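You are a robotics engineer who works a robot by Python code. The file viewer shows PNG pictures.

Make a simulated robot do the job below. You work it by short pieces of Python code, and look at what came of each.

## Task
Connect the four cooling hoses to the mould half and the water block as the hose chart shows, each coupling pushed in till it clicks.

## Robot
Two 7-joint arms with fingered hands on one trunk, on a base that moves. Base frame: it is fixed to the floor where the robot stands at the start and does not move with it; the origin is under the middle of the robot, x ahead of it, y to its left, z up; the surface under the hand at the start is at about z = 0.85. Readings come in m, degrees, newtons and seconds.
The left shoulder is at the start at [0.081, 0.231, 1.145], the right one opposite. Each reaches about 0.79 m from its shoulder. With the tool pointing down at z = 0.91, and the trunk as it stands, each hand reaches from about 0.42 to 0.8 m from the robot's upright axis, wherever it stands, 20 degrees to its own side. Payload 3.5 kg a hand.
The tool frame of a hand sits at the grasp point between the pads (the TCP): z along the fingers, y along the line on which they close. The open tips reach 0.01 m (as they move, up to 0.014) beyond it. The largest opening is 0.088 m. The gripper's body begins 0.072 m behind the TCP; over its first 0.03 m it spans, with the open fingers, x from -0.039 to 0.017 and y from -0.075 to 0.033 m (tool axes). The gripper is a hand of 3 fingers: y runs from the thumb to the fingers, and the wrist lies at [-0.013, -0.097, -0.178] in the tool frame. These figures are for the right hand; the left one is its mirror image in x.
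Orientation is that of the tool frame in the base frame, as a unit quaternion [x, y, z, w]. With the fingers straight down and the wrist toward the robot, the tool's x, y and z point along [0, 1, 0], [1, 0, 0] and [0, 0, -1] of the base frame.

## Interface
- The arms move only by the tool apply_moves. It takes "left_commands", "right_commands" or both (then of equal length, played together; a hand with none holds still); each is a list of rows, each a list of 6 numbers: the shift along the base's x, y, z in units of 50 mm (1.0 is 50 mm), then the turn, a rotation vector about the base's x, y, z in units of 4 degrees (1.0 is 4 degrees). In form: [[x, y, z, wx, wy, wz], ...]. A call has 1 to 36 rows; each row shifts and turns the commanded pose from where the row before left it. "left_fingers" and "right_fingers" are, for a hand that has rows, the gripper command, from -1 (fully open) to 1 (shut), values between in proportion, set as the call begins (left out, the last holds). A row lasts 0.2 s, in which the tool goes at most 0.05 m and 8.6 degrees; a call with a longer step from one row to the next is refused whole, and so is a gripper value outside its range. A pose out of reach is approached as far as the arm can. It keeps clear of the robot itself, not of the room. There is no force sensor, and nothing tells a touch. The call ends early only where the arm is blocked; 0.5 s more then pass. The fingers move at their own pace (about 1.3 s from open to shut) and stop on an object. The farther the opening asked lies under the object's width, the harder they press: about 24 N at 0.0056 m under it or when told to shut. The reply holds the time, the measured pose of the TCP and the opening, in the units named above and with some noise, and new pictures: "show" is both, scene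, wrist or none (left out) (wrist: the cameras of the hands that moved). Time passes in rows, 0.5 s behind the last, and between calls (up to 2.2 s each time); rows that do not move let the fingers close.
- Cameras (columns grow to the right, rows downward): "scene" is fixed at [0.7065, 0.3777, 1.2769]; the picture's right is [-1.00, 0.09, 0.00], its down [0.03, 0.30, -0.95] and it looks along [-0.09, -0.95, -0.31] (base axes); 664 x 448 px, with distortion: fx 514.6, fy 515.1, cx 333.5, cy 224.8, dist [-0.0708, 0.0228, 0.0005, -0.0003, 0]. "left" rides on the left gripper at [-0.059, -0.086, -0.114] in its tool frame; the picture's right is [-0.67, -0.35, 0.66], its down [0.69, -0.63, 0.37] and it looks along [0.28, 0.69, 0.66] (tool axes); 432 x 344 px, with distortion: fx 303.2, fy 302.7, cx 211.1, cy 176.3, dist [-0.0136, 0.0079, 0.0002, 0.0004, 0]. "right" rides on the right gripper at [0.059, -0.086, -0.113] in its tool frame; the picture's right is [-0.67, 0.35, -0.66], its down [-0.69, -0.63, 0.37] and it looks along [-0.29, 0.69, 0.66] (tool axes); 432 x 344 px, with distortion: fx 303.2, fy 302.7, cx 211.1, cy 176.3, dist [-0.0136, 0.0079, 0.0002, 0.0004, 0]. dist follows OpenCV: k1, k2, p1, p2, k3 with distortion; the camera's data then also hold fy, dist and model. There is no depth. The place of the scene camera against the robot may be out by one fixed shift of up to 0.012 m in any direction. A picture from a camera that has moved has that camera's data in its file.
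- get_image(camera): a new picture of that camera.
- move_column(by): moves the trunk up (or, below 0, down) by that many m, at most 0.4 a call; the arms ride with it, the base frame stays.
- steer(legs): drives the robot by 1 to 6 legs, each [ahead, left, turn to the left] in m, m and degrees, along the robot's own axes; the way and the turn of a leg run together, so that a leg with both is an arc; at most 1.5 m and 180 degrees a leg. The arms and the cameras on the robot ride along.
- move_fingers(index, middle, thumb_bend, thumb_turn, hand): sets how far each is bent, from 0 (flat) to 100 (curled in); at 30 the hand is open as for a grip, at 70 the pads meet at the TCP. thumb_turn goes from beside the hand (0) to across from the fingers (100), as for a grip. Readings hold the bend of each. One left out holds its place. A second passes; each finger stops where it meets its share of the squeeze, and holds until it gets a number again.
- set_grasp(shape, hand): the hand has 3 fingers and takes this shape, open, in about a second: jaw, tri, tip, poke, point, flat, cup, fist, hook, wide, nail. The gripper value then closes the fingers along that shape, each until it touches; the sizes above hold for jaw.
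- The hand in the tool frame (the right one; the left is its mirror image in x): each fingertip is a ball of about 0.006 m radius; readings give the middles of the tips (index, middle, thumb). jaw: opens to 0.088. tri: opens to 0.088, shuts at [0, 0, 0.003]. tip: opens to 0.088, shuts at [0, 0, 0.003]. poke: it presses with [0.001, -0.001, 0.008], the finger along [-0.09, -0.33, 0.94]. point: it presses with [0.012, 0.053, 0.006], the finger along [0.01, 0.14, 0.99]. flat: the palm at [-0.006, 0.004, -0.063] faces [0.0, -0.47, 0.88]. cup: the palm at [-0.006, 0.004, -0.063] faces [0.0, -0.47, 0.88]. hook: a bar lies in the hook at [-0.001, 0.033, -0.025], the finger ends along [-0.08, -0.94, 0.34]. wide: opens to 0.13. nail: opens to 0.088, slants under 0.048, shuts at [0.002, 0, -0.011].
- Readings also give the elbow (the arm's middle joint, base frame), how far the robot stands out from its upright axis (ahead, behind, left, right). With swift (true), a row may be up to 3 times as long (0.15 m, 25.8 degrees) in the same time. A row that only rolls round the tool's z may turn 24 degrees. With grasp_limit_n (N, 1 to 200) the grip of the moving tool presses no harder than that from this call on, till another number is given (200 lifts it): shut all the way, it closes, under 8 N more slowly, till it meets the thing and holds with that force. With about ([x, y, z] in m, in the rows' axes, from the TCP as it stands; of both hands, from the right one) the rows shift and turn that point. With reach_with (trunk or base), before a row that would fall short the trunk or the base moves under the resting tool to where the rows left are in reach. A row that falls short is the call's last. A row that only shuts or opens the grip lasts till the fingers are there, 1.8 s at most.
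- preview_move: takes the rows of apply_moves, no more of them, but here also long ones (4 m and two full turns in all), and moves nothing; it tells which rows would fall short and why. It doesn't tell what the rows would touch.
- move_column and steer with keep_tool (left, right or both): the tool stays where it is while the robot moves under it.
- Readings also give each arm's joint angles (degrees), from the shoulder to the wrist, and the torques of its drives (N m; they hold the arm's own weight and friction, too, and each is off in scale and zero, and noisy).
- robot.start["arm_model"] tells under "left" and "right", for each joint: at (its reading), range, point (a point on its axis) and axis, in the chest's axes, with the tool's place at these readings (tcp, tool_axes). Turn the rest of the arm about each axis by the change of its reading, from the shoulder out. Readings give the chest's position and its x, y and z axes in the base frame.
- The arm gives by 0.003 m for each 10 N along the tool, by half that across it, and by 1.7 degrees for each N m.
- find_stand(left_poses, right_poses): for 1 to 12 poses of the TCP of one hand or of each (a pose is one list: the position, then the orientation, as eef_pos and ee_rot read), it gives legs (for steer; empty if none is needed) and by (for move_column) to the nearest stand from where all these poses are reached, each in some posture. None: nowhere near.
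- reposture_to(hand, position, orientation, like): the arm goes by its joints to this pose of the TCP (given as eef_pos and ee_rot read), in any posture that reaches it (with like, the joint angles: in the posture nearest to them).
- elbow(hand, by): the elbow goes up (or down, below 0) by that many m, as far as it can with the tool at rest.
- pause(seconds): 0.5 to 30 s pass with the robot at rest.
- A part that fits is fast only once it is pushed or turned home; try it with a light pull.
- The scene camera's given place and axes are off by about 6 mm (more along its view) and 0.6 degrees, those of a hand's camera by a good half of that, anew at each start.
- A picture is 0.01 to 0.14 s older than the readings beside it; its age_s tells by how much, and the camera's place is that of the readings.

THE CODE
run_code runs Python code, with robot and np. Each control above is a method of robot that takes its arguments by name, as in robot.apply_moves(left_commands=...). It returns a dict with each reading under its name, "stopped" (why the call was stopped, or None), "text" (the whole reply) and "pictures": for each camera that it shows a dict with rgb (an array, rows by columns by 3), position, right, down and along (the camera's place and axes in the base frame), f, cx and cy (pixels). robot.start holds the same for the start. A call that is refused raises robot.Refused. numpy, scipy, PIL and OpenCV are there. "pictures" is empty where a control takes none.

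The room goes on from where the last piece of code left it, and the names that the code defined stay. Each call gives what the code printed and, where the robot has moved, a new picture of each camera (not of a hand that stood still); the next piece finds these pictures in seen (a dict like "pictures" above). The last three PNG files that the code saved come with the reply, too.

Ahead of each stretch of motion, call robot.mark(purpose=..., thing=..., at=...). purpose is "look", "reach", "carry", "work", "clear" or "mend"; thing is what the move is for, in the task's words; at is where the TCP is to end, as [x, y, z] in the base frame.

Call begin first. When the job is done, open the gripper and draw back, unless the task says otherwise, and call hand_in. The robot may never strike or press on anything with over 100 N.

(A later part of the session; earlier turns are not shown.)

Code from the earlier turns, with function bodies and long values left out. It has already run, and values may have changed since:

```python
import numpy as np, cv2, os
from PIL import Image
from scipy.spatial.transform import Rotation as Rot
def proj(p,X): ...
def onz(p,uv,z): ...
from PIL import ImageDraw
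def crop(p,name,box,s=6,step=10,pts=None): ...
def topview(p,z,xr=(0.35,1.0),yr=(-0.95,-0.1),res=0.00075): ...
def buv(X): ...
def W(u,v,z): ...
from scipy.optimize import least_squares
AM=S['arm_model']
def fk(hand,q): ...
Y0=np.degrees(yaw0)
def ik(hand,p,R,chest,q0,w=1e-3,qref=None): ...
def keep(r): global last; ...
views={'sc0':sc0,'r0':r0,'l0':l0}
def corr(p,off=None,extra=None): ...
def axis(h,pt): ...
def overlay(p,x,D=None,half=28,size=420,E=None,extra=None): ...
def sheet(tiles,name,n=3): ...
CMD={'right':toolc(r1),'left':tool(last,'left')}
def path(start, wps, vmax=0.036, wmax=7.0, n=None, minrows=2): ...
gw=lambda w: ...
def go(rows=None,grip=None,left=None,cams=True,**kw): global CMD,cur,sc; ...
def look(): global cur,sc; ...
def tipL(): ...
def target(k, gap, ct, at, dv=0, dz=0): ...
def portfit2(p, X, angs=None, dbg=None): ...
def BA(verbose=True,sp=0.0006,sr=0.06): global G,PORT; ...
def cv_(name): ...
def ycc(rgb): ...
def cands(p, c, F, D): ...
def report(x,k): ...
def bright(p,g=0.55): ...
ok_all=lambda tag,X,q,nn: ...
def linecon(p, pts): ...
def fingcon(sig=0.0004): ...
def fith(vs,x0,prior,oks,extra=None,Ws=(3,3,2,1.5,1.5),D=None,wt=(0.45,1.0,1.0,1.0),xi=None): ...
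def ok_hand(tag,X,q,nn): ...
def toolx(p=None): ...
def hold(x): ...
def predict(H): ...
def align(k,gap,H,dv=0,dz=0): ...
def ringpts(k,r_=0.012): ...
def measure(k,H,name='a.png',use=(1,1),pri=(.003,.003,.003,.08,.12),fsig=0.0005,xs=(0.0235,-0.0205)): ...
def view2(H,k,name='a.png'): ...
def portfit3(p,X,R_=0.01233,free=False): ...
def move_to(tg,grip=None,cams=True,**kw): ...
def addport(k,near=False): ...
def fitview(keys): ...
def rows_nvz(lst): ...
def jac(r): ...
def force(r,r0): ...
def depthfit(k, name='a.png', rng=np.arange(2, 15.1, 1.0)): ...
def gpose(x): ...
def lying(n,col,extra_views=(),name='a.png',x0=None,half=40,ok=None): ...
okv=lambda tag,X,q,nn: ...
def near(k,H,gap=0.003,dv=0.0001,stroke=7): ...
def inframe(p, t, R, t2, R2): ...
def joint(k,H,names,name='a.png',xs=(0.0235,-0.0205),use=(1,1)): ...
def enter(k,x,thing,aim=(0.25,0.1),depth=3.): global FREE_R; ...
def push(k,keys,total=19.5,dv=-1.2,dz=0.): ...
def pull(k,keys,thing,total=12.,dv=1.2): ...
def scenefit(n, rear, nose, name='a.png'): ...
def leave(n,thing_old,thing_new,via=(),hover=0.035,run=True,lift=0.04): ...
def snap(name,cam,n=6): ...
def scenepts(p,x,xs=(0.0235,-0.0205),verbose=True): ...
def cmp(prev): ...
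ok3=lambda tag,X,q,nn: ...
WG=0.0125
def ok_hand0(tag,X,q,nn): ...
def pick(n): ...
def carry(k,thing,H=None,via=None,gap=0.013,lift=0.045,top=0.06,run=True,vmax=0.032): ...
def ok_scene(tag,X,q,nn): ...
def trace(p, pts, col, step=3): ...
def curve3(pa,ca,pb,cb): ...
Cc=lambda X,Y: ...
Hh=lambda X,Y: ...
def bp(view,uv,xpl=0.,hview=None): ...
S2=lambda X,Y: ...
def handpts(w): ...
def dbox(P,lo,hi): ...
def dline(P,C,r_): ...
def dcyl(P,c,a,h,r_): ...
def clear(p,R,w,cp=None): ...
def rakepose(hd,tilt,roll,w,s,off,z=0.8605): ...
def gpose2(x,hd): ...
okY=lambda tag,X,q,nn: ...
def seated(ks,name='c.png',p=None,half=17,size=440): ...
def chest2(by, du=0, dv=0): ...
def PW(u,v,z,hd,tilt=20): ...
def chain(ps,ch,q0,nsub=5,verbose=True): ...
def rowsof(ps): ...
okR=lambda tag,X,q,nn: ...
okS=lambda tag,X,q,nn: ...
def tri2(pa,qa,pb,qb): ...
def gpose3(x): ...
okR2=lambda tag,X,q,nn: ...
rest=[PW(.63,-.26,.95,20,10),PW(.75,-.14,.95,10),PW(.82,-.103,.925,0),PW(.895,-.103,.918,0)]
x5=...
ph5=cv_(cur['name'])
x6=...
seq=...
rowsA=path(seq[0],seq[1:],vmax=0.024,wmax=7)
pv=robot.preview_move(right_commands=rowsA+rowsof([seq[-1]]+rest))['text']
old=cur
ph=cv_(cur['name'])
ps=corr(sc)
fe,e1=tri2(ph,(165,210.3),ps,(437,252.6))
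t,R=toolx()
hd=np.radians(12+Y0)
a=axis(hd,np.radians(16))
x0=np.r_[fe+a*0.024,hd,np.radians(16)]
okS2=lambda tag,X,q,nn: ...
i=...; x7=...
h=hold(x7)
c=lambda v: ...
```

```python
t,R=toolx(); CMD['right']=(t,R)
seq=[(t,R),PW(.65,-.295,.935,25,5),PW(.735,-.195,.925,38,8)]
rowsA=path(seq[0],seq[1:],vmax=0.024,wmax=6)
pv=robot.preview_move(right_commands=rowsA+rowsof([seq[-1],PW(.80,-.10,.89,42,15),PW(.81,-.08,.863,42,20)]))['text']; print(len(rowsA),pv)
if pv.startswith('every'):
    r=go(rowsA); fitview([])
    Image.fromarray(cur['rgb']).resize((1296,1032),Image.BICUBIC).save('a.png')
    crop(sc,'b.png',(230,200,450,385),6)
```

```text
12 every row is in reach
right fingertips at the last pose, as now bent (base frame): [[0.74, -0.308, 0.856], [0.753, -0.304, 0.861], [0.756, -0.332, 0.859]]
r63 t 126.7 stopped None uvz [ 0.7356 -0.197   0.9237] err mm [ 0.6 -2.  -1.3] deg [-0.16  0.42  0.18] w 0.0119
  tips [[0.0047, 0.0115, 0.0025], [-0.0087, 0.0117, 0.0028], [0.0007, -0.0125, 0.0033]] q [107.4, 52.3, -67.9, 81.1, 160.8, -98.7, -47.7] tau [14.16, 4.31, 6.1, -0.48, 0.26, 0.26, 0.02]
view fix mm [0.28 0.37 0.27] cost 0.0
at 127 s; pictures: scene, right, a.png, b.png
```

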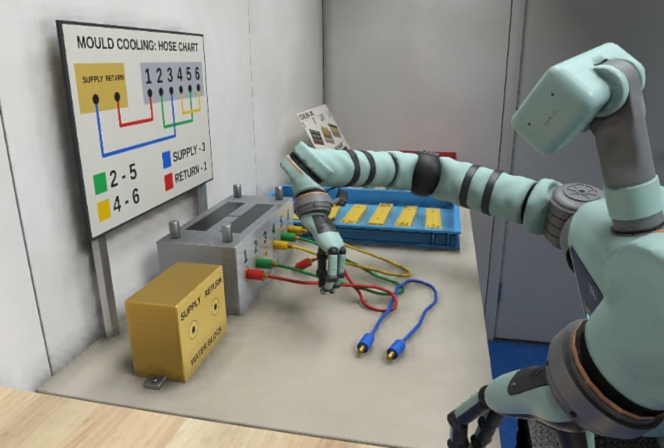

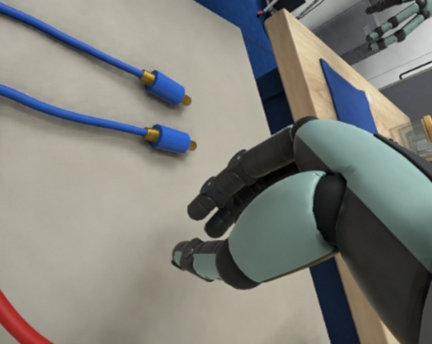

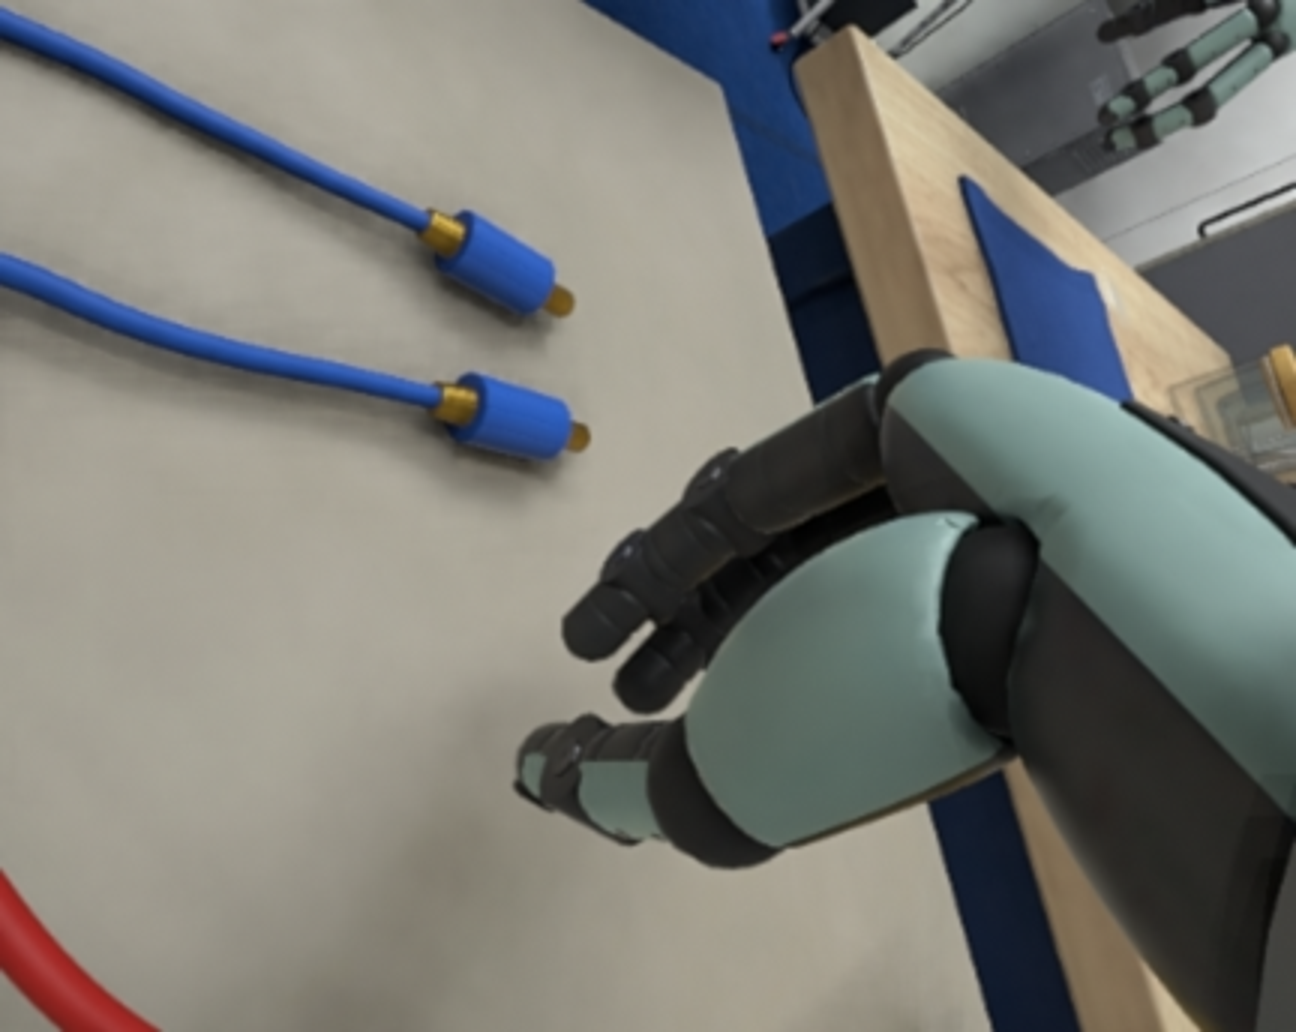

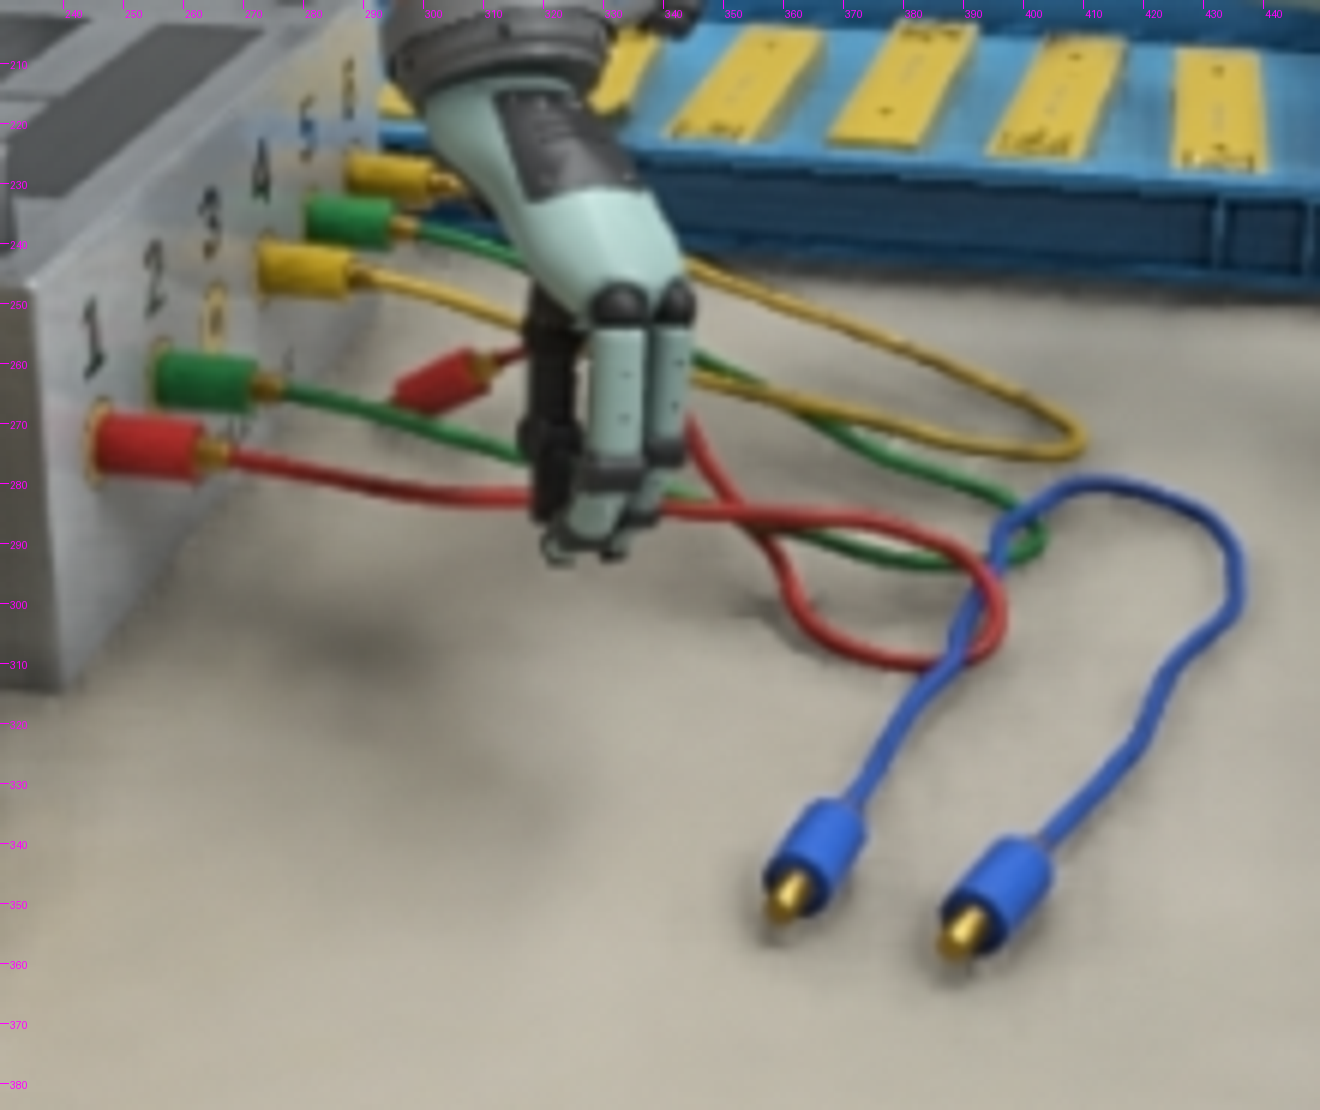

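```python
s_=snap('scA','scene',24)
crop(bright(s_,.8),'a.png',(255,225,365,315),12)
p=corr(s_)
for q in [(310,260.3),(303,263),(296,266),(316,258),(345,271),(353,284),(361,298),(368,307),(380,310),(394,306),(395,297),(378,287),(340,284),(300,281)]:
    print(q,[np.round(buv(onz(p,q,z))[:2],3).tolist() for z in (0.856,0.865,0.875,0.89,0.905)])
```

```text
(310, 260.3) [[0.832, -0.468], [0.826, -0.446], [0.82, -0.421], [0.81, -0.384], [0.8, -0.347]]
(303, 263) [[0.843, -0.449], [0.837, -0.428], [0.83, -0.403], [0.82, -0.367], [0.81, -0.331]]
(296, 266) [[0.853, -0.43], [0.847, -0.408], [0.84, -0.385], [0.83, -0.349], [0.819, -0.314]]
(316, 258) [[0.822, -0.484], [0.817, -0.461], [0.81, -0.436], [0.801, -0.399], [0.792, -0.361]]
(345, 271) [[0.745, -0.422], [0.741, -0.401], [0.736, -0.377], [0.73, -0.342], [0.723, -0.307]]
(353, 284) [[0.717, -0.36], [0.714, -0.34], [0.71, -0.318], [0.704, -0.285], [0.699, -0.252]]
(361, 298) [[0.692, -0.3], [0.689, -0.282], [0.686, -0.261], [0.681, -0.23], [0.676, -0.199]]
(368, 307) [[0.674, -0.266], [0.671, -0.248], [0.669, -0.228], [0.665, -0.199], [0.661, -0.169]]
(380, 310) [[0.651, -0.258], [0.649, -0.241], [0.647, -0.221], [0.644, -0.192], [0.641, -0.162]]
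(394, 306) [[0.628, -0.278], [0.627, -0.26], [0.625, -0.24], [0.623, -0.21], [0.62, -0.18]]
(395, 297) [[0.63, -0.316], [0.629, -0.297], [0.627, -0.276], [0.624, -0.245], [0.622, -0.213]]
(378, 287) [[0.667, -0.355], [0.664, -0.335], [0.662, -0.313], [0.658, -0.28], [0.654, -0.247]]
(340, 284) [[0.742, -0.355], [0.738, -0.335], [0.734, -0.313], [0.728, -0.281], [0.721, -0.248]]
(300, 281) [[0.824, -0.354], [0.818, -0.335], [0.812, -0.313], [0.803, -0.28], [0.793, -0.247]]
at 127 s; pictures: a.png
```

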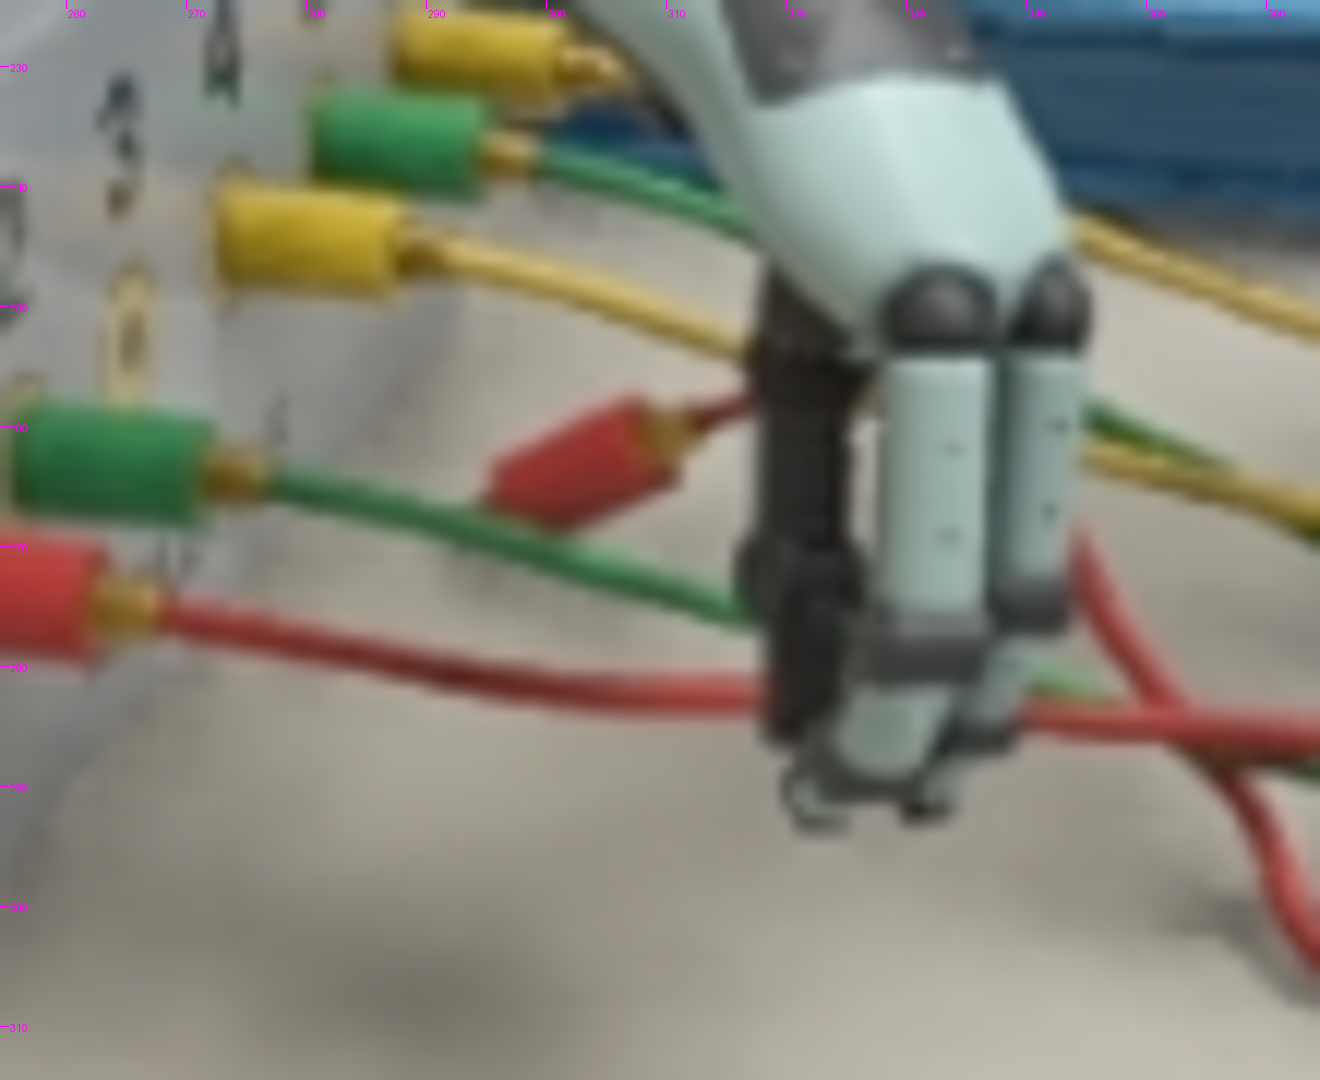

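```python
def camat(p,R):
    t0,R0=toolx(); return inframe(cv_(cur['name']),t0,R0,p,R)
RED=np.array([(0.85,-0.236,0.917),(0.80,-0.245,0.905),(0.725,-0.27,0.895),(0.66,-0.285,0.888),(0.627,-0.285,0.872),(0.628,-0.272,0.858),(0.651,-0.258,0.856),(0.674,-0.266,0.856),(0.69,-0.295,0.858),(0.712,-0.33,0.868),(0.735,-0.37,0.878),(0.78,-0.40,0.89),(0.812,-0.41,0.882),(0.855,-0.42,0.858)])
GRN=np.array([(.85,-.288,.917),(.78,-.30,.895),(.712,-.33,.874),(.66,-.33,.857),(.62,-.35,.856),(.68,-.40,.857),(.76,-.43,.88),(.85,-.444,.917)])
YEL=np.array([(.85,-.392,.917),(.76,-.40,.89),(.65,-.41,.86),(.615,-.44,.856),(.68,-.485,.868),(.85,-.496,.917)])
def sketch(p,R):
    c=camat(p,R); im=Image.fromarray(cur['rgb']); d=ImageDraw.Draw(im)
    for L,col in [(RED,'red'),(GRN,'lime'),(YEL,'yellow')]:
        P=np.array([W(*q) for q in L]); P=np.vstack([np.linspace(a,b,6) for a,b in zip(P[:-1],P[1:])]); d.line([tuple(q) for q in proj(c,P)],fill=col,width=3)
    return np.array(im)
c_=[(.70,-.26,.95,-20,20),(.70,-.28,.96,-40,20),(.72,-.30,.97,-20,20),(.69,-.26,.94,-50,10),(.72,-.28,.97,-50,10),(.70,-.25,.95,-20,5)]
sheet([sketch(*PW(*q)) for q in c_],'a.png',3)
```

```text
at 127 s; pictures: a.png
```

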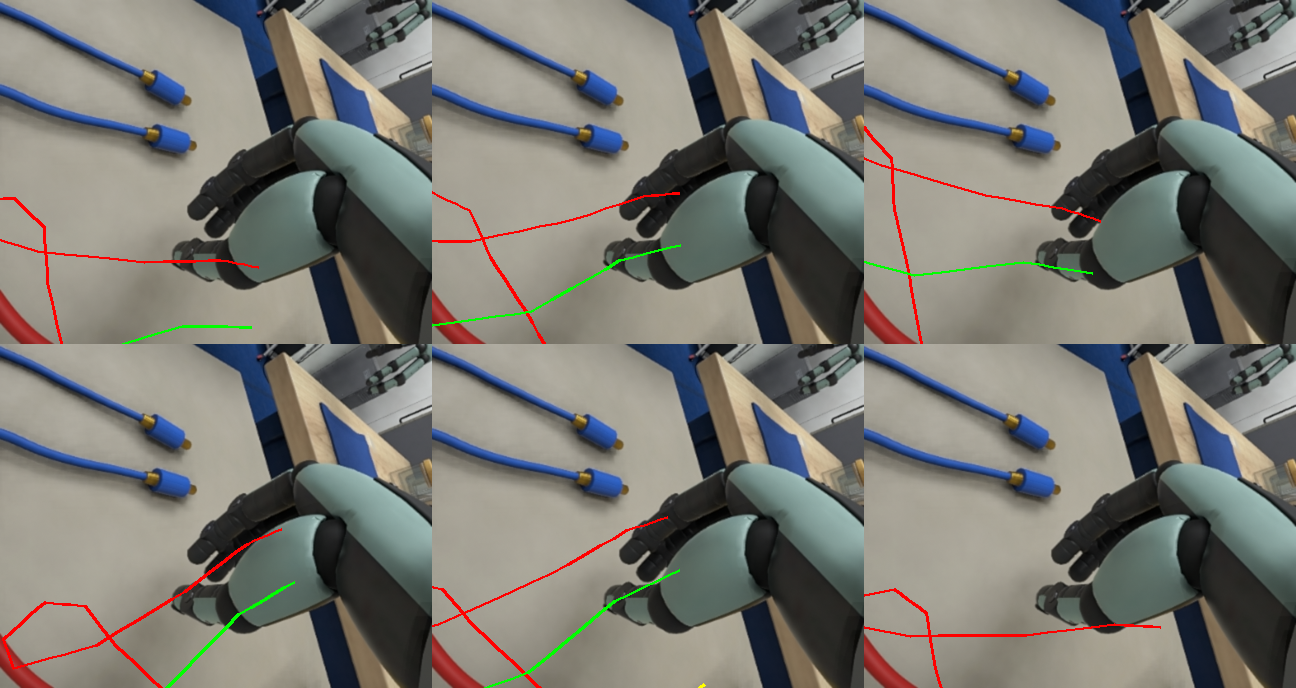

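```python
RG=np.array(AM['right']['range'])
def bestik(ps,ch,q0=None):
    cp,cR=ch; pl=cR.T@(ps[0]-cp); Rl=cR.T@ps[1]; best=None
    for s0 in ([last['right_joint angles'],[70,80,-40,110,90,-80,20],[90,50,-45,80,140,-100,-50]] if q0 is None else [q0]):
        def f(q):
            a,b,_=fk('right',q); m=np.minimum(q-RG[:,0],RG[:,1]-q)
            return np.r_[(a-pl),0.2*Rot.from_matrix(b@Rl.T).as_rotvec(),2e-4*np.clip(25-m,0,None),2e-4*np.radians(q-np.array(s0))]
        s=least_squares(f,np.clip(s0,RG[:,0]+1,RG[:,1]-1),bounds=(RG[:,0],RG[:,1]),x_scale=50.)
        q,e,pts=ik('right',ps[0],ps[1],ch,s.x); m=np.minimum(q-RG[:,0],RG[:,1]-q).min()
        sc_=m-e*1e4
        if best is None or sc_>best[0]: best=(sc_,q,e,m,pts)
    return best
ch0=(np.array(last['chest position']),np.array(last['chest axes']).T)
for q in [(.68,-.27,.935,-45,10),(.69,-.29,.86,-55,5),(.66,-.26,.86,-15,5),(.67,-.17,.87,45,5),(.668,-.15,.863,72,20),(.617,-.14,.863,65,20),(.895,-.103,.918,0,20),(.895,-.029,.918,0,20)]:
    print(q)
    for nm,ch in [('now',ch0),('-0.05',chest2(-0.05)),('0',chest2(0))]:
        b=bestik(PW(*q),ch); print('    ',nm,np.round(b[1]).astype(int),'err %.0f margin %.0f'%(b[2]*1e3,b[3]),'elbow',np.round(buv(b[4][3]),2))
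```

```text
(0.68, -0.27, 0.935, -45, 10)
     now [  71   45  -13  128  117 -139   73] err 0 margin 16 elbow [ 0.56 -0.52  0.9 ]
     -0.05 [  57   33  -11  126  102 -139   60] err 0 margin 18 elbow [ 0.51 -0.49  0.89]
     0 [  44   25  -12  121   84 -128   42] err 0 margin 23 elbow [ 0.45 -0.47  0.91]
(0.69, -0.29, 0.86, -55, 5)
     now [  55   37   -8  129  102 -139   70] err 0 margin 15 elbow [ 0.51 -0.51  0.82]
     -0.05 [  43   20   -4  124   83 -136   49] err 0 margin 20 elbow [ 0.45 -0.45  0.82]
     0 [ 42  45 -30 116  71 -92  44] err 0 margin 28 elbow [ 0.43 -0.55  0.95]
(0.66, -0.26, 0.86, -15, 5)
     now [  56   36   -7  124  120 -130   33] err 0 margin 20 elbow [ 0.51 -0.5   0.82]
     -0.05 [ 57  58 -34 119 104 -84   9] err 0 margin 25 elbow [ 0.48 -0.58  0.96]
     0 [ 53  56 -45 111  98 -71  -2] err 0 margin 33 elbow [ 0.45 -0.58  1.01]
(0.67, -0.17, 0.87, 45, 5)
     now [  83   38  -39   94  147 -119  -24] err 0 margin 17 elbow [ 0.59 -0.46  0.93]
     -0.05 [  73   30  -36   87  140 -124  -29] err 0 margin 24 elbow [ 0.56 -0.44  0.95]
     0 [  69   29  -46   78  134 -113  -45] err 0 margin 30 elbow [ 0.53 -0.44  1.01]
(0.668, -0.15, 0.863, 72, 20)
     now [  84   36  -41   91  154 -122  -53] err 0 margin 10 elbow [ 0.6  -0.45  0.93]
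     -0.05 [  74   28  -38   83  147 -128  -58] err 0 margin 17 elbow [ 0.56 -0.43  0.95]
     0 [  66   22  -38   72  139 -128  -68] err 0 margin 25 elbow [ 0.53 -0.41  0.98]
(0.617, -0.14, 0.863, 65, 20)
     now [  80   39  -40  107  144 -110  -45] err 0 margin 20 elbow [ 0.58 -0.47  0.92]
     -0.05 [  71   34  -43  100  138 -110  -53] err 0 margin 26 elbow [ 0.55 -0.46  0.94]
     0 [  62   29  -45   91  132 -110  -63] err 0 margin 32 elbow [ 0.52 -0.45  0.98]
(0.895, -0.103, 0.918, 0, 20)
     now [107  27 -55  48 116 -78 -34] err 0 margin 46 elbow [ 0.62 -0.36  1.03]
     -0.05 [101  19 -57  34 118 -73 -48] err 0 margin 32 elbow [ 0.59 -0.33  1.07]
     0 [ 99   8 -78  11 145 -65 -69] err 9 margin 9 elbow [ 0.56 -0.28  1.11]
(0.895, -0.029, 0.918, 0, 20)
     now [119  14 -79  27 139 -69 -45] err 0 margin 25 elbow [ 0.6  -0.28  1.06]
     -0.05 [111   4 -81  11 144 -66 -58] err 10 margin 9 elbow [ 0.57 -0.24  1.08]
     0 [101   1 -84  11 145 -56 -66] err 27 margin 9 elbow [ 0.55 -0.25  1.11]
at 127 s; pictures: none, as the robot has not moved
```

```python
t,R=toolx(); CMD['right']=(t,R)
tg=PW(.668,-.268,.935,-5,5)
rowsA=path((t,R),[PW(.70,-.235,.94,15,6),tg],vmax=0.03,wmax=7)
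pv=robot.preview_move(right_commands=rowsA+rowsof([tg,PW(.66,-.26,.86,-10,5)]))['text']; print(len(rowsA),pv)
Image.fromarray(sketch(*tg)).save('c.png')
if pv.startswith('every'):
    robot.mark(purpose='mend',thing='red hose (its coupling slipped out)',at=list(map(float,tg[0])))
    r=go(rowsA,grip=gw(0.022)); fitview([])
    Image.fromarray(cur['rgb']).resize((1296,1032),Image.BICUBIC).save('a.png')
    crop(snap('scA','scene',16),'b.png',(255,215,425,345),8)
```

```text
8 every row is in reach
right fingertips at the last pose, as now bent (base frame): [[0.552, -0.431, 0.857], [0.565, -0.437, 0.858], [0.545, -0.455, 0.857]]
r64 t 128.6 stopped None uvz [ 0.6671 -0.2677  0.934 ] err mm [-0.9  0.3 -1. ] deg [ 0.18 -0.48 -0.01] w 0.0204
  tips [[0.0049, 0.0166, 0.0025], [-0.0087, 0.0167, 0.0045], [-0.0001, -0.0183, 0.0026]] q [106.3, 81.9, -68.7, 118.6, 137.1, -67.3, -10.0] tau [10.44, 2.45, 5.66, -1.9, 0.19, 0.23, -0.01]
view fix mm [ 0.54 -0.43 -0.5 ] cost 0.0
at 129 s; pictures: scene, right, c.png, a.png, b.png
```

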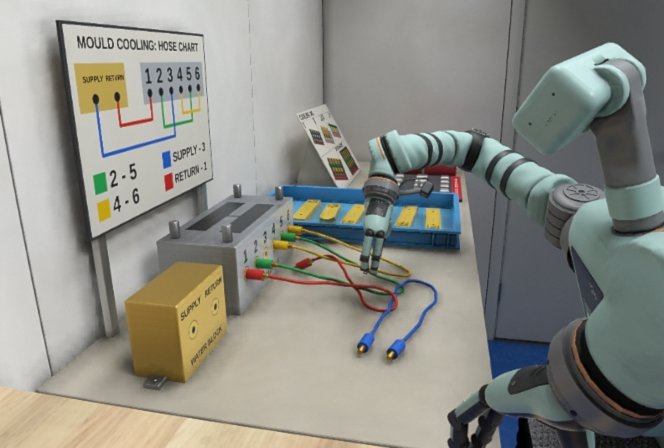

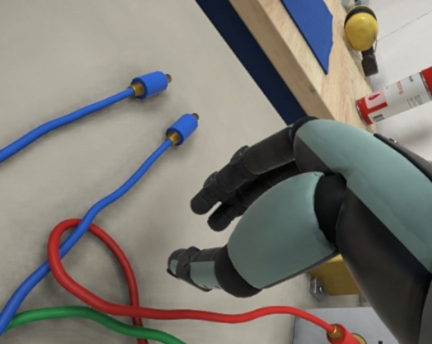

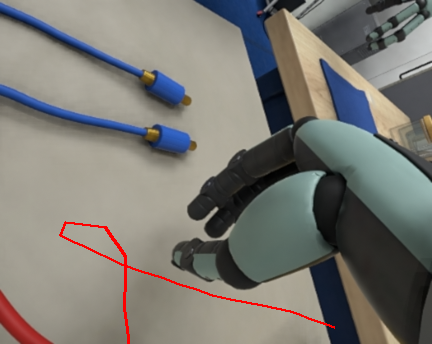

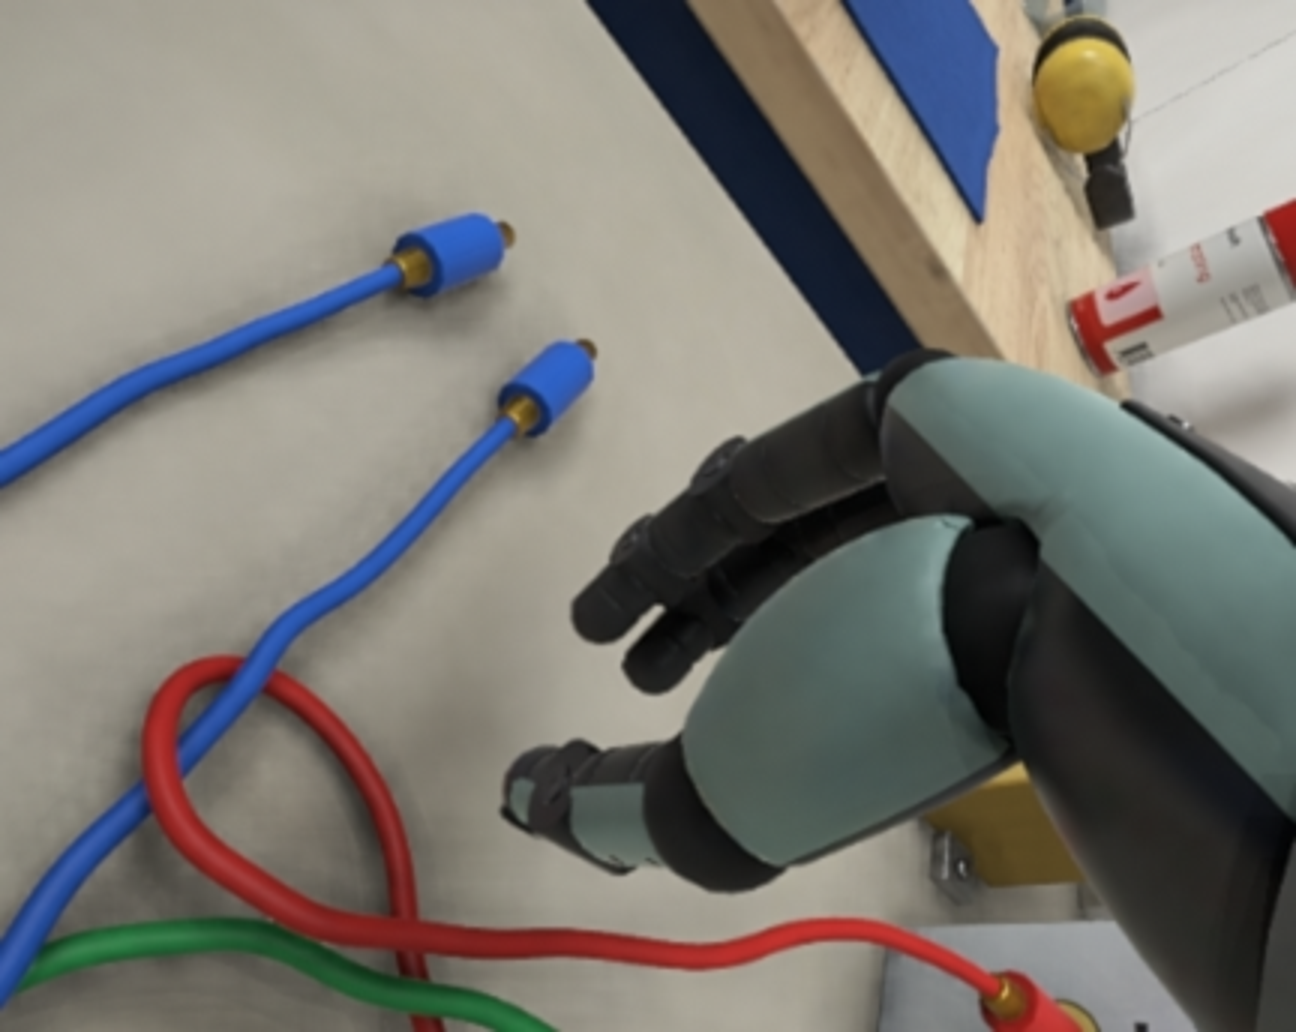

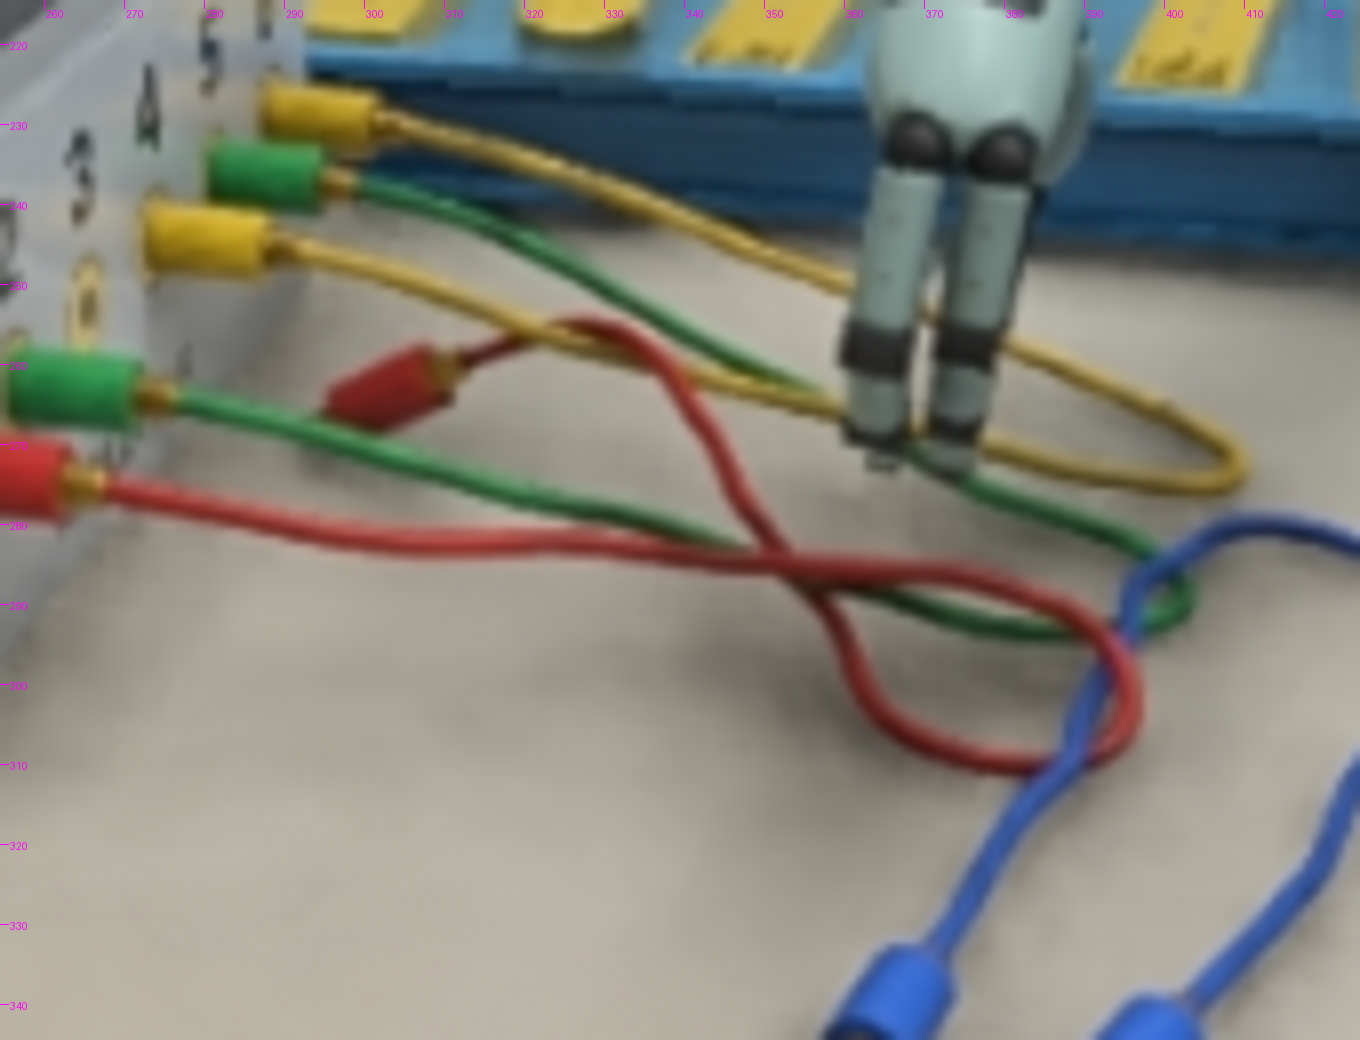

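```python
ph=cv_(cur['name']); ps=corr(views['scA'])
S8=lambda L:[(255+x/8-.5,215+y/8-.5) for x,y in L]; H3=lambda L:np.array(L)/3-1/3
Ah=trace(ph,H3([(985,985),(900,940),(830,930),(720,955),(600,945),(480,940),(340,928),(250,885),(180,815),(158,745),(175,690),(220,667)]),'red',step=12)
As=trace(ps,S8([(110,490),(250,515),(400,542),(580,545),(700,555),(850,570),(960,578),(1070,615),(1120,670),(1128,720),(1095,757)]),'red',step=0.3)
cA=curve3(ph,Ah,ps,As); print('A\n',np.round(cA,3))
Lh=trace(ph,H3([(280,685),(340,735),(385,815),(403,900),(415,965),(428,1020)]),'red',step=7)
Ls=trace(ps,S8([(1030,768),(950,758),(885,720),(852,660),(825,605),(770,540),(735,490),(700,425)]),'red',step=0.3)
cL=curve3(ph,Lh,ps,Ls); print('lower\n',np.round(cL,3))
Gh=trace(ph,H3([(50,960),(130,940),(250,935),(350,980),(450,1000),(530,1025)]),'green',step=14)
Gs=trace(ps,S8([(600,515),(700,538),(800,570),(880,597),(960,622),(1060,634),(1150,625)]),'green',step=0.3)
cG=curve3(ph,Gh,ps,Gs); print('green\n',np.round(cG,3))
Bh=trace(ph,H3([(505,430),(430,510),(360,580),(290,625),(245,685),(195,745),(110,830),(30,930)]),'blue',step=14)
Bs=trace(ps,S8([(938,945),(975,880),(1020,810),(1070,760),(1090,700),(1125,640),(1135,590),(1190,545)]),'blue',step=0.3)
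cB=curve3(ph,Bh,ps,Bs); print('blue\n',np.round(cB,3))
```

```text
A
 [[ 0.845 -0.237  0.915  0.119]
 [ 0.831 -0.238  0.913  0.153]
 [ 0.818 -0.239  0.91   0.134]
 [ 0.805 -0.242  0.908  0.138]
 [ 0.793 -0.246  0.904  0.118]
 [ 0.782 -0.251  0.901  0.12 ]
 [ 0.771 -0.258  0.899  0.121]
 [ 0.762 -0.266  0.897  0.104]
 [ 0.752 -0.272  0.896  0.152]
 [ 0.743 -0.276  0.893  0.036]
 [ 0.734 -0.279  0.892  0.106]
 [ 0.726 -0.282  0.889  0.11 ]
 [ 0.717 -0.285  0.887  0.139]
 [ 0.708 -0.289  0.888  0.247]
 [ 0.702 -0.292  0.885  0.137]
 [ 0.694 -0.295  0.883  0.047]
 [ 0.687 -0.298  0.883  0.193]
 [ 0.68  -0.301  0.882  0.059]
 [ 0.673 -0.303  0.881  0.136]
 [ 0.667 -0.305  0.88   0.129]
 [ 0.661 -0.304  0.878  0.232]
 [ 0.654 -0.304  0.877  0.156]
 [ 0.648 -0.303  0.876  0.119]
 [ 0.642 -0.302  0.874  0.091]
 [ 0.637 -0.3    0.872  0.153]
 [ 0.632 -0.295  0.869  0.206]
 [ 0.628 -0.29   0.867  0.167]
 [ 0.628 -0.28   0.855  0.073]
 [ 0.625 -0.277  0.865  0.01 ]]
lower
 [[ 0.644 -0.262  0.855  1.067]
 [ 0.649 -0.262  0.855  0.162]
 [ 0.654 -0.262  0.855  0.231]
 [ 0.658 -0.263  0.855  0.149]
 [ 0.663 -0.264  0.855  0.253]
 [ 0.668 -0.266  0.856  0.097]
 [ 0.672 -0.268  0.857  0.185]
 [ 0.676 -0.27   0.857  0.156]
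 [ 0.679 -0.273  0.858  0.125]
 [ 0.682 -0.276  0.859  0.201]
 [ 0.685 -0.28   0.861  0.048]
 [ 0.687 -0.284  0.863  0.147]
 [ 0.689 -0.288  0.864  0.212]
 [ 0.691 -0.292  0.865  0.187]
 [ 0.694 -0.294  0.869  0.055]
 [ 0.696 -0.298  0.869  0.176]
 [ 0.698 -0.301  0.871  0.104]
 [ 0.697 -0.305  0.878  0.117]
 [ 0.698 -0.309  0.876  0.061]]
green
 [[ 0.638 -0.326  0.859  0.122]
 [ 0.643 -0.321  0.854  0.207]
 [ 0.647 -0.318  0.858  0.089]
 [ 0.652 -0.314  0.861  0.095]
 [ 0.658 -0.311  0.863  0.195]
 [ 0.665 -0.31   0.865  0.13 ]
 [ 0.672 -0.309  0.867  0.155]
 [ 0.681 -0.309  0.867  0.12 ]
 [ 0.689 -0.308  0.869  0.111]
 [ 0.697 -0.306  0.872  0.081]
 [ 0.704 -0.304  0.876  0.235]
 [ 0.715 -0.301  0.875  0.091]]
blue
 [[ 0.654 -0.165  0.863  0.636]
 [ 0.652 -0.178  0.859  0.125]
 [ 0.65  -0.193  0.858  0.07 ]
 [ 0.649 -0.206  0.857  0.105]
 [ 0.647 -0.219  0.858  0.074]
 [ 0.644 -0.232  0.859  0.073]
 [ 0.64  -0.243  0.859  0.102]
 [ 0.634 -0.258  0.87   0.048]
 [ 0.636 -0.264  0.863  0.043]
 [ 0.639 -0.267  0.85   0.031]
 [ 0.637 -0.277  0.853  0.055]
 [ 0.638 -0.285  0.852  0.032]
 [ 0.627 -0.301  0.88   0.298]
 [ 0.628 -0.306  0.877  0.554]
 [ 0.628 -0.311  0.874  0.107]
 [ 0.628 -0.317  0.871  0.056]
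 [ 0.629 -0.322  0.87   0.315]]
at 129 s; pictures: none, as the robot has not moved
```

```python
print([k for k in views][:12])
p0=corr([v for k,v in views.items() if v['cam']=='scene'][1])
topview(p0,0.856,xr=(0.33,0.85),yr=(-0.85,-0.1),res=0.0006).save('a.png')
topview(corr(views['scA']),0.856,xr=(0.33,0.85),yr=(-0.85,-0.1),res=0.0006).save('b.png')
ps=corr(views['scA'])
for q in [(396,289),(400,284),(406,280.5),(412,279.5),(420,281),(429,285),(435,292),(435,299),(426,310),(409,272)]:
    print(q,[np.round(buv(onz(ps,q,z))[:2],3).tolist() for z in (0.855,0.862,0.87)])
t,R=toolx()
for hd in (0,20,40):
    seq=[(t,R),PW(.61,-.385,.91,hd,3),PW(.61,-.385,.858,hd,3),PW(.59,-.48,.94,hd-10,3),PW(.58,-.49,1.06,hd-10,3),PW(.60,-.42,1.21,hd-20,3),PW(.68,-.2,1.21,hd-30,3),PW(.68,-.02,1.2,hd-40,3),PW(.62,-.07,1.03,hd-40,3),PW(.55,-.11,.88,hd-40,3)]
    print(hd,robot.preview_move(right_commands=rowsof(seq))['text'].split('\n')[0])
```

```text
['sc0', 'r0', 'l0', 'r1', 'l1', 'sc1', 'r2', 'sc2', 'r3', 'sc3', 'r4', 'sc4']
(396, 289) [[0.632, -0.354], [0.63, -0.339], [0.629, -0.321]]
(400, 284) [[0.626, -0.379], [0.625, -0.363], [0.624, -0.345]]
(406, 280.5) [[0.615, -0.398], [0.615, -0.382], [0.614, -0.364]]
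(412, 279.5) [[0.604, -0.405], [0.603, -0.389], [0.602, -0.371]]
(420, 281) [[0.588, -0.401], [0.587, -0.385], [0.587, -0.366]]
(429, 285) [[0.569, -0.384], [0.569, -0.369], [0.569, -0.351]]
(435, 292) [[0.557, -0.354], [0.557, -0.339], [0.557, -0.321]]
(435, 299) [[0.556, -0.323], [0.556, -0.308], [0.557, -0.291]]
(426, 310) [[0.571, -0.275], [0.571, -0.261], [0.571, -0.245]]
(409, 272) [[0.612, -0.443], [0.612, -0.427], [0.611, -0.408]]
0 right hand would fall short: row 4, 5, 6 (row 4: joint 1, 5 at its end (1 is at the shoulder); short by 0.071 m and 0.0 degrees; another posture of the arm reaches the last pose; with reach_with the robot looks for a place from which the rows are in reach)
20 right hand would fall short: row 3, 4, 5, 6 (row 3: joint 5 at its end (1 is at the shoulder); short by 0.05 m and 3.0 degrees; another posture of the arm reaches the last pose; with reach_with the robot looks for a place from which the rows are in reach)
40 right hand would fall short: row 1, 2, 3, 4, 5, 6, 7 (row 1: joint 5 at its end (1 is at the shoulder); short by 0.032 m and 11.0 degrees; another posture of the arm reaches the last pose; with reach_with the robot looks for a place from which the rows are in reach)
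at 129 s; pictures: scene, a.png, b.png
```

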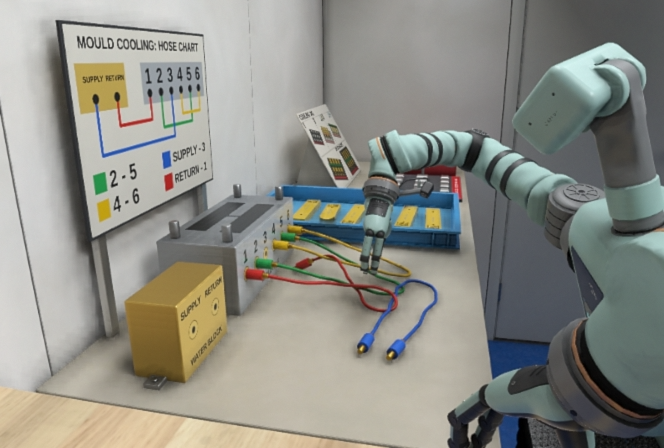

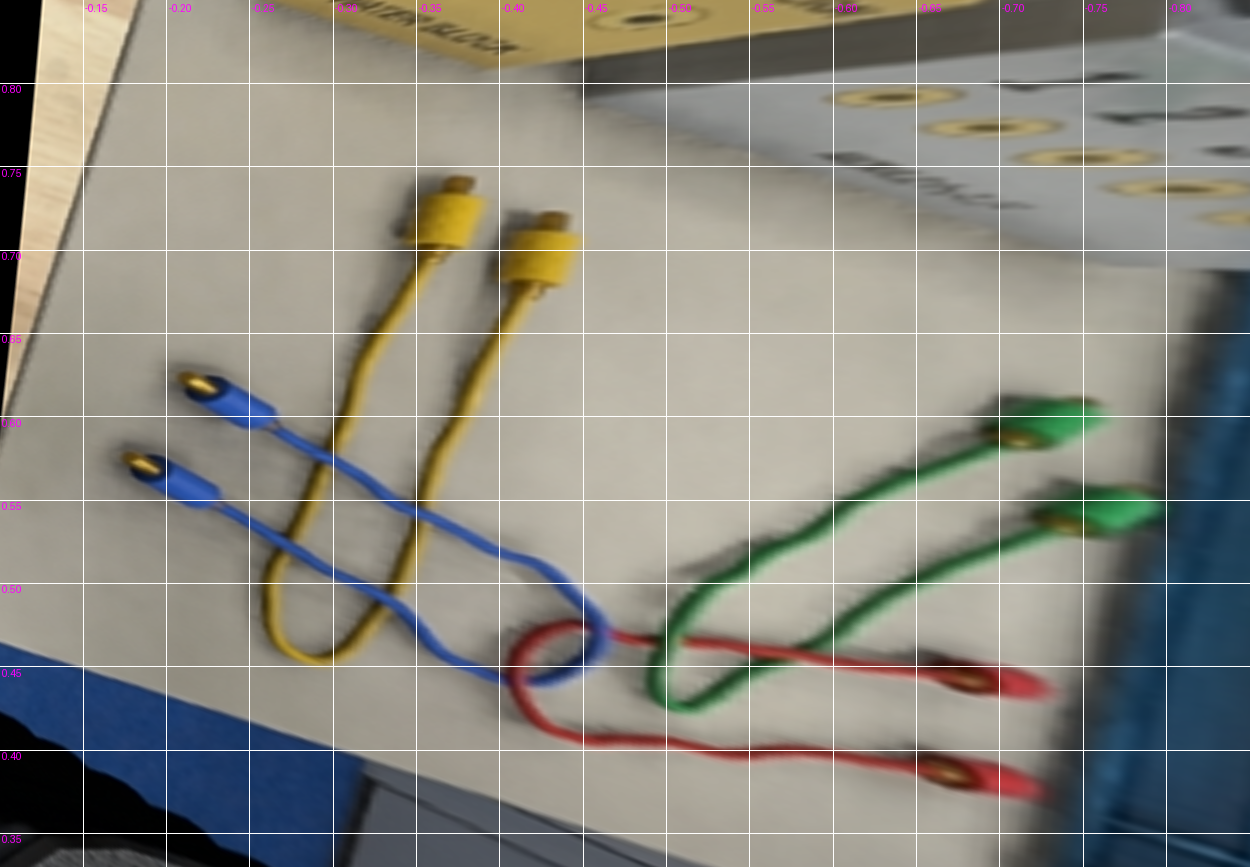

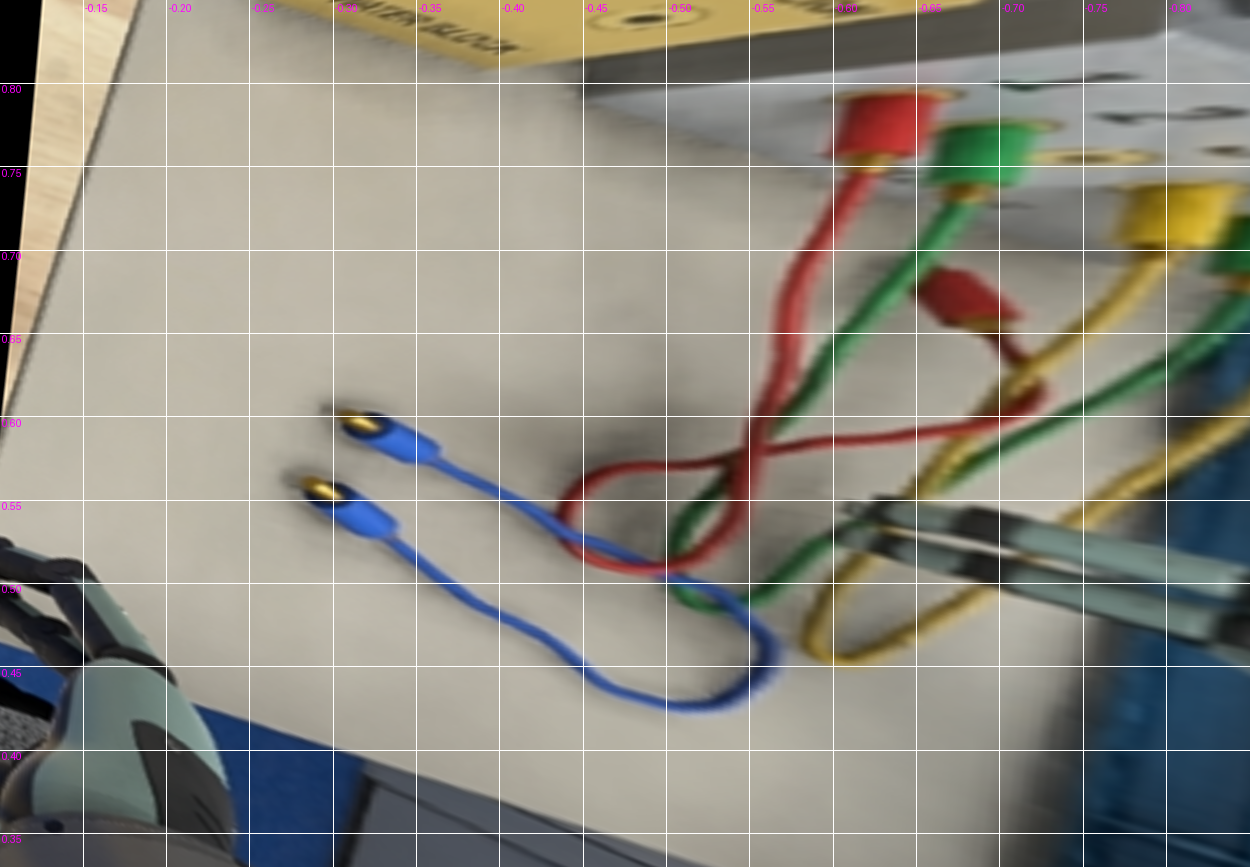

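```python
t,R=toolx()
def pvw(seq):
    s=robot.preview_move(right_commands=rowsof(seq))['text'].split('\n')[0]; return s[:150]
base=[(t,R),PW(.605,-.385,.91,0,3),PW(.605,-.385,.858,0,3)]
for hs in [(-15,-35,-45,-45,-45,-45,-40),(-25,-50,-60,-60,-55,-45,-40),(-20,-40,-50,-50,-45,-40,-30)]:
  for tl in (3,20):
    seq=base+[PW(.61,-.47,.92,hs[0],3),PW(.63,-.54,1.02,hs[1],tl),PW(.68,-.50,1.14,hs[2],tl),PW(.72,-.36,1.20,hs[3],tl),PW(.72,-.05,1.19,hs[4],tl),PW(.66,-.05,1.03,hs[5],tl),PW(.57,-.08,.88,hs[6],3)]
    print(hs,tl,pvw(seq))
chain(seq,ch0,last['right_joint angles'])
```

```text
(-15, -35, -45, -45, -45, -45, -40) 3 every row is in reach
(-15, -35, -45, -45, -45, -45, -40) 20 every row is in reach
(-25, -50, -60, -60, -55, -45, -40) 3 every row is in reach
(-25, -50, -60, -60, -55, -45, -40) 20 every row is in reach
(-20, -40, -50, -50, -45, -40, -30) 3 every row is in reach
(-20, -40, -50, -50, -45, -40, -30) 20 every row is in reach
   [ 0.667  -0.2676  0.9349] err 0 mm [106  82 -69 118 137 -67 -11] elbow [ 0.49 -0.6   1.09]
   [ 0.605 -0.385  0.91 ] err 0 mm [ 95 106 -69 125 156 -72 -38] elbow [ 0.38 -0.65  1.1 ]
   [ 0.605 -0.385  0.858] err 0 mm [ 90 105 -73 127 149 -63 -45] elbow [ 0.38 -0.65  1.09]
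   [ 0.61 -0.47  0.92] err 0 mm [ 92 120 -71 121 157 -69 -38] elbow [ 0.31 -0.65  1.12]
   [ 0.63 -0.54  1.02] err 0 mm [ 94 130 -59 118 146 -69 -23] elbow [ 0.25 -0.64  1.13]
   [ 0.68 -0.5   1.14] err 0 mm [ 107  101  -40  100  140 -110   22] elbow [ 0.39 -0.64  1.12]
   [ 0.72 -0.36  1.2 ] err 0 mm [ 129   74  -50   89  137 -124   46] elbow [ 0.5  -0.55  1.17]
   [ 0.72 -0.05  1.19] err 0 mm [ 144   28  -59   64  121 -116   57] elbow [ 0.55 -0.32  1.21]
   [ 0.66 -0.05  1.03] err 0 mm [ 129   35  -64  104  110 -106   76] elbow [ 0.59 -0.37  1.15]
   [ 0.57 -0.08  0.88] err 0 mm [103  41 -63 132  92 -91  81] elbow [ 0.61 -0.44  1.02]
at 129 s; pictures: scene
```

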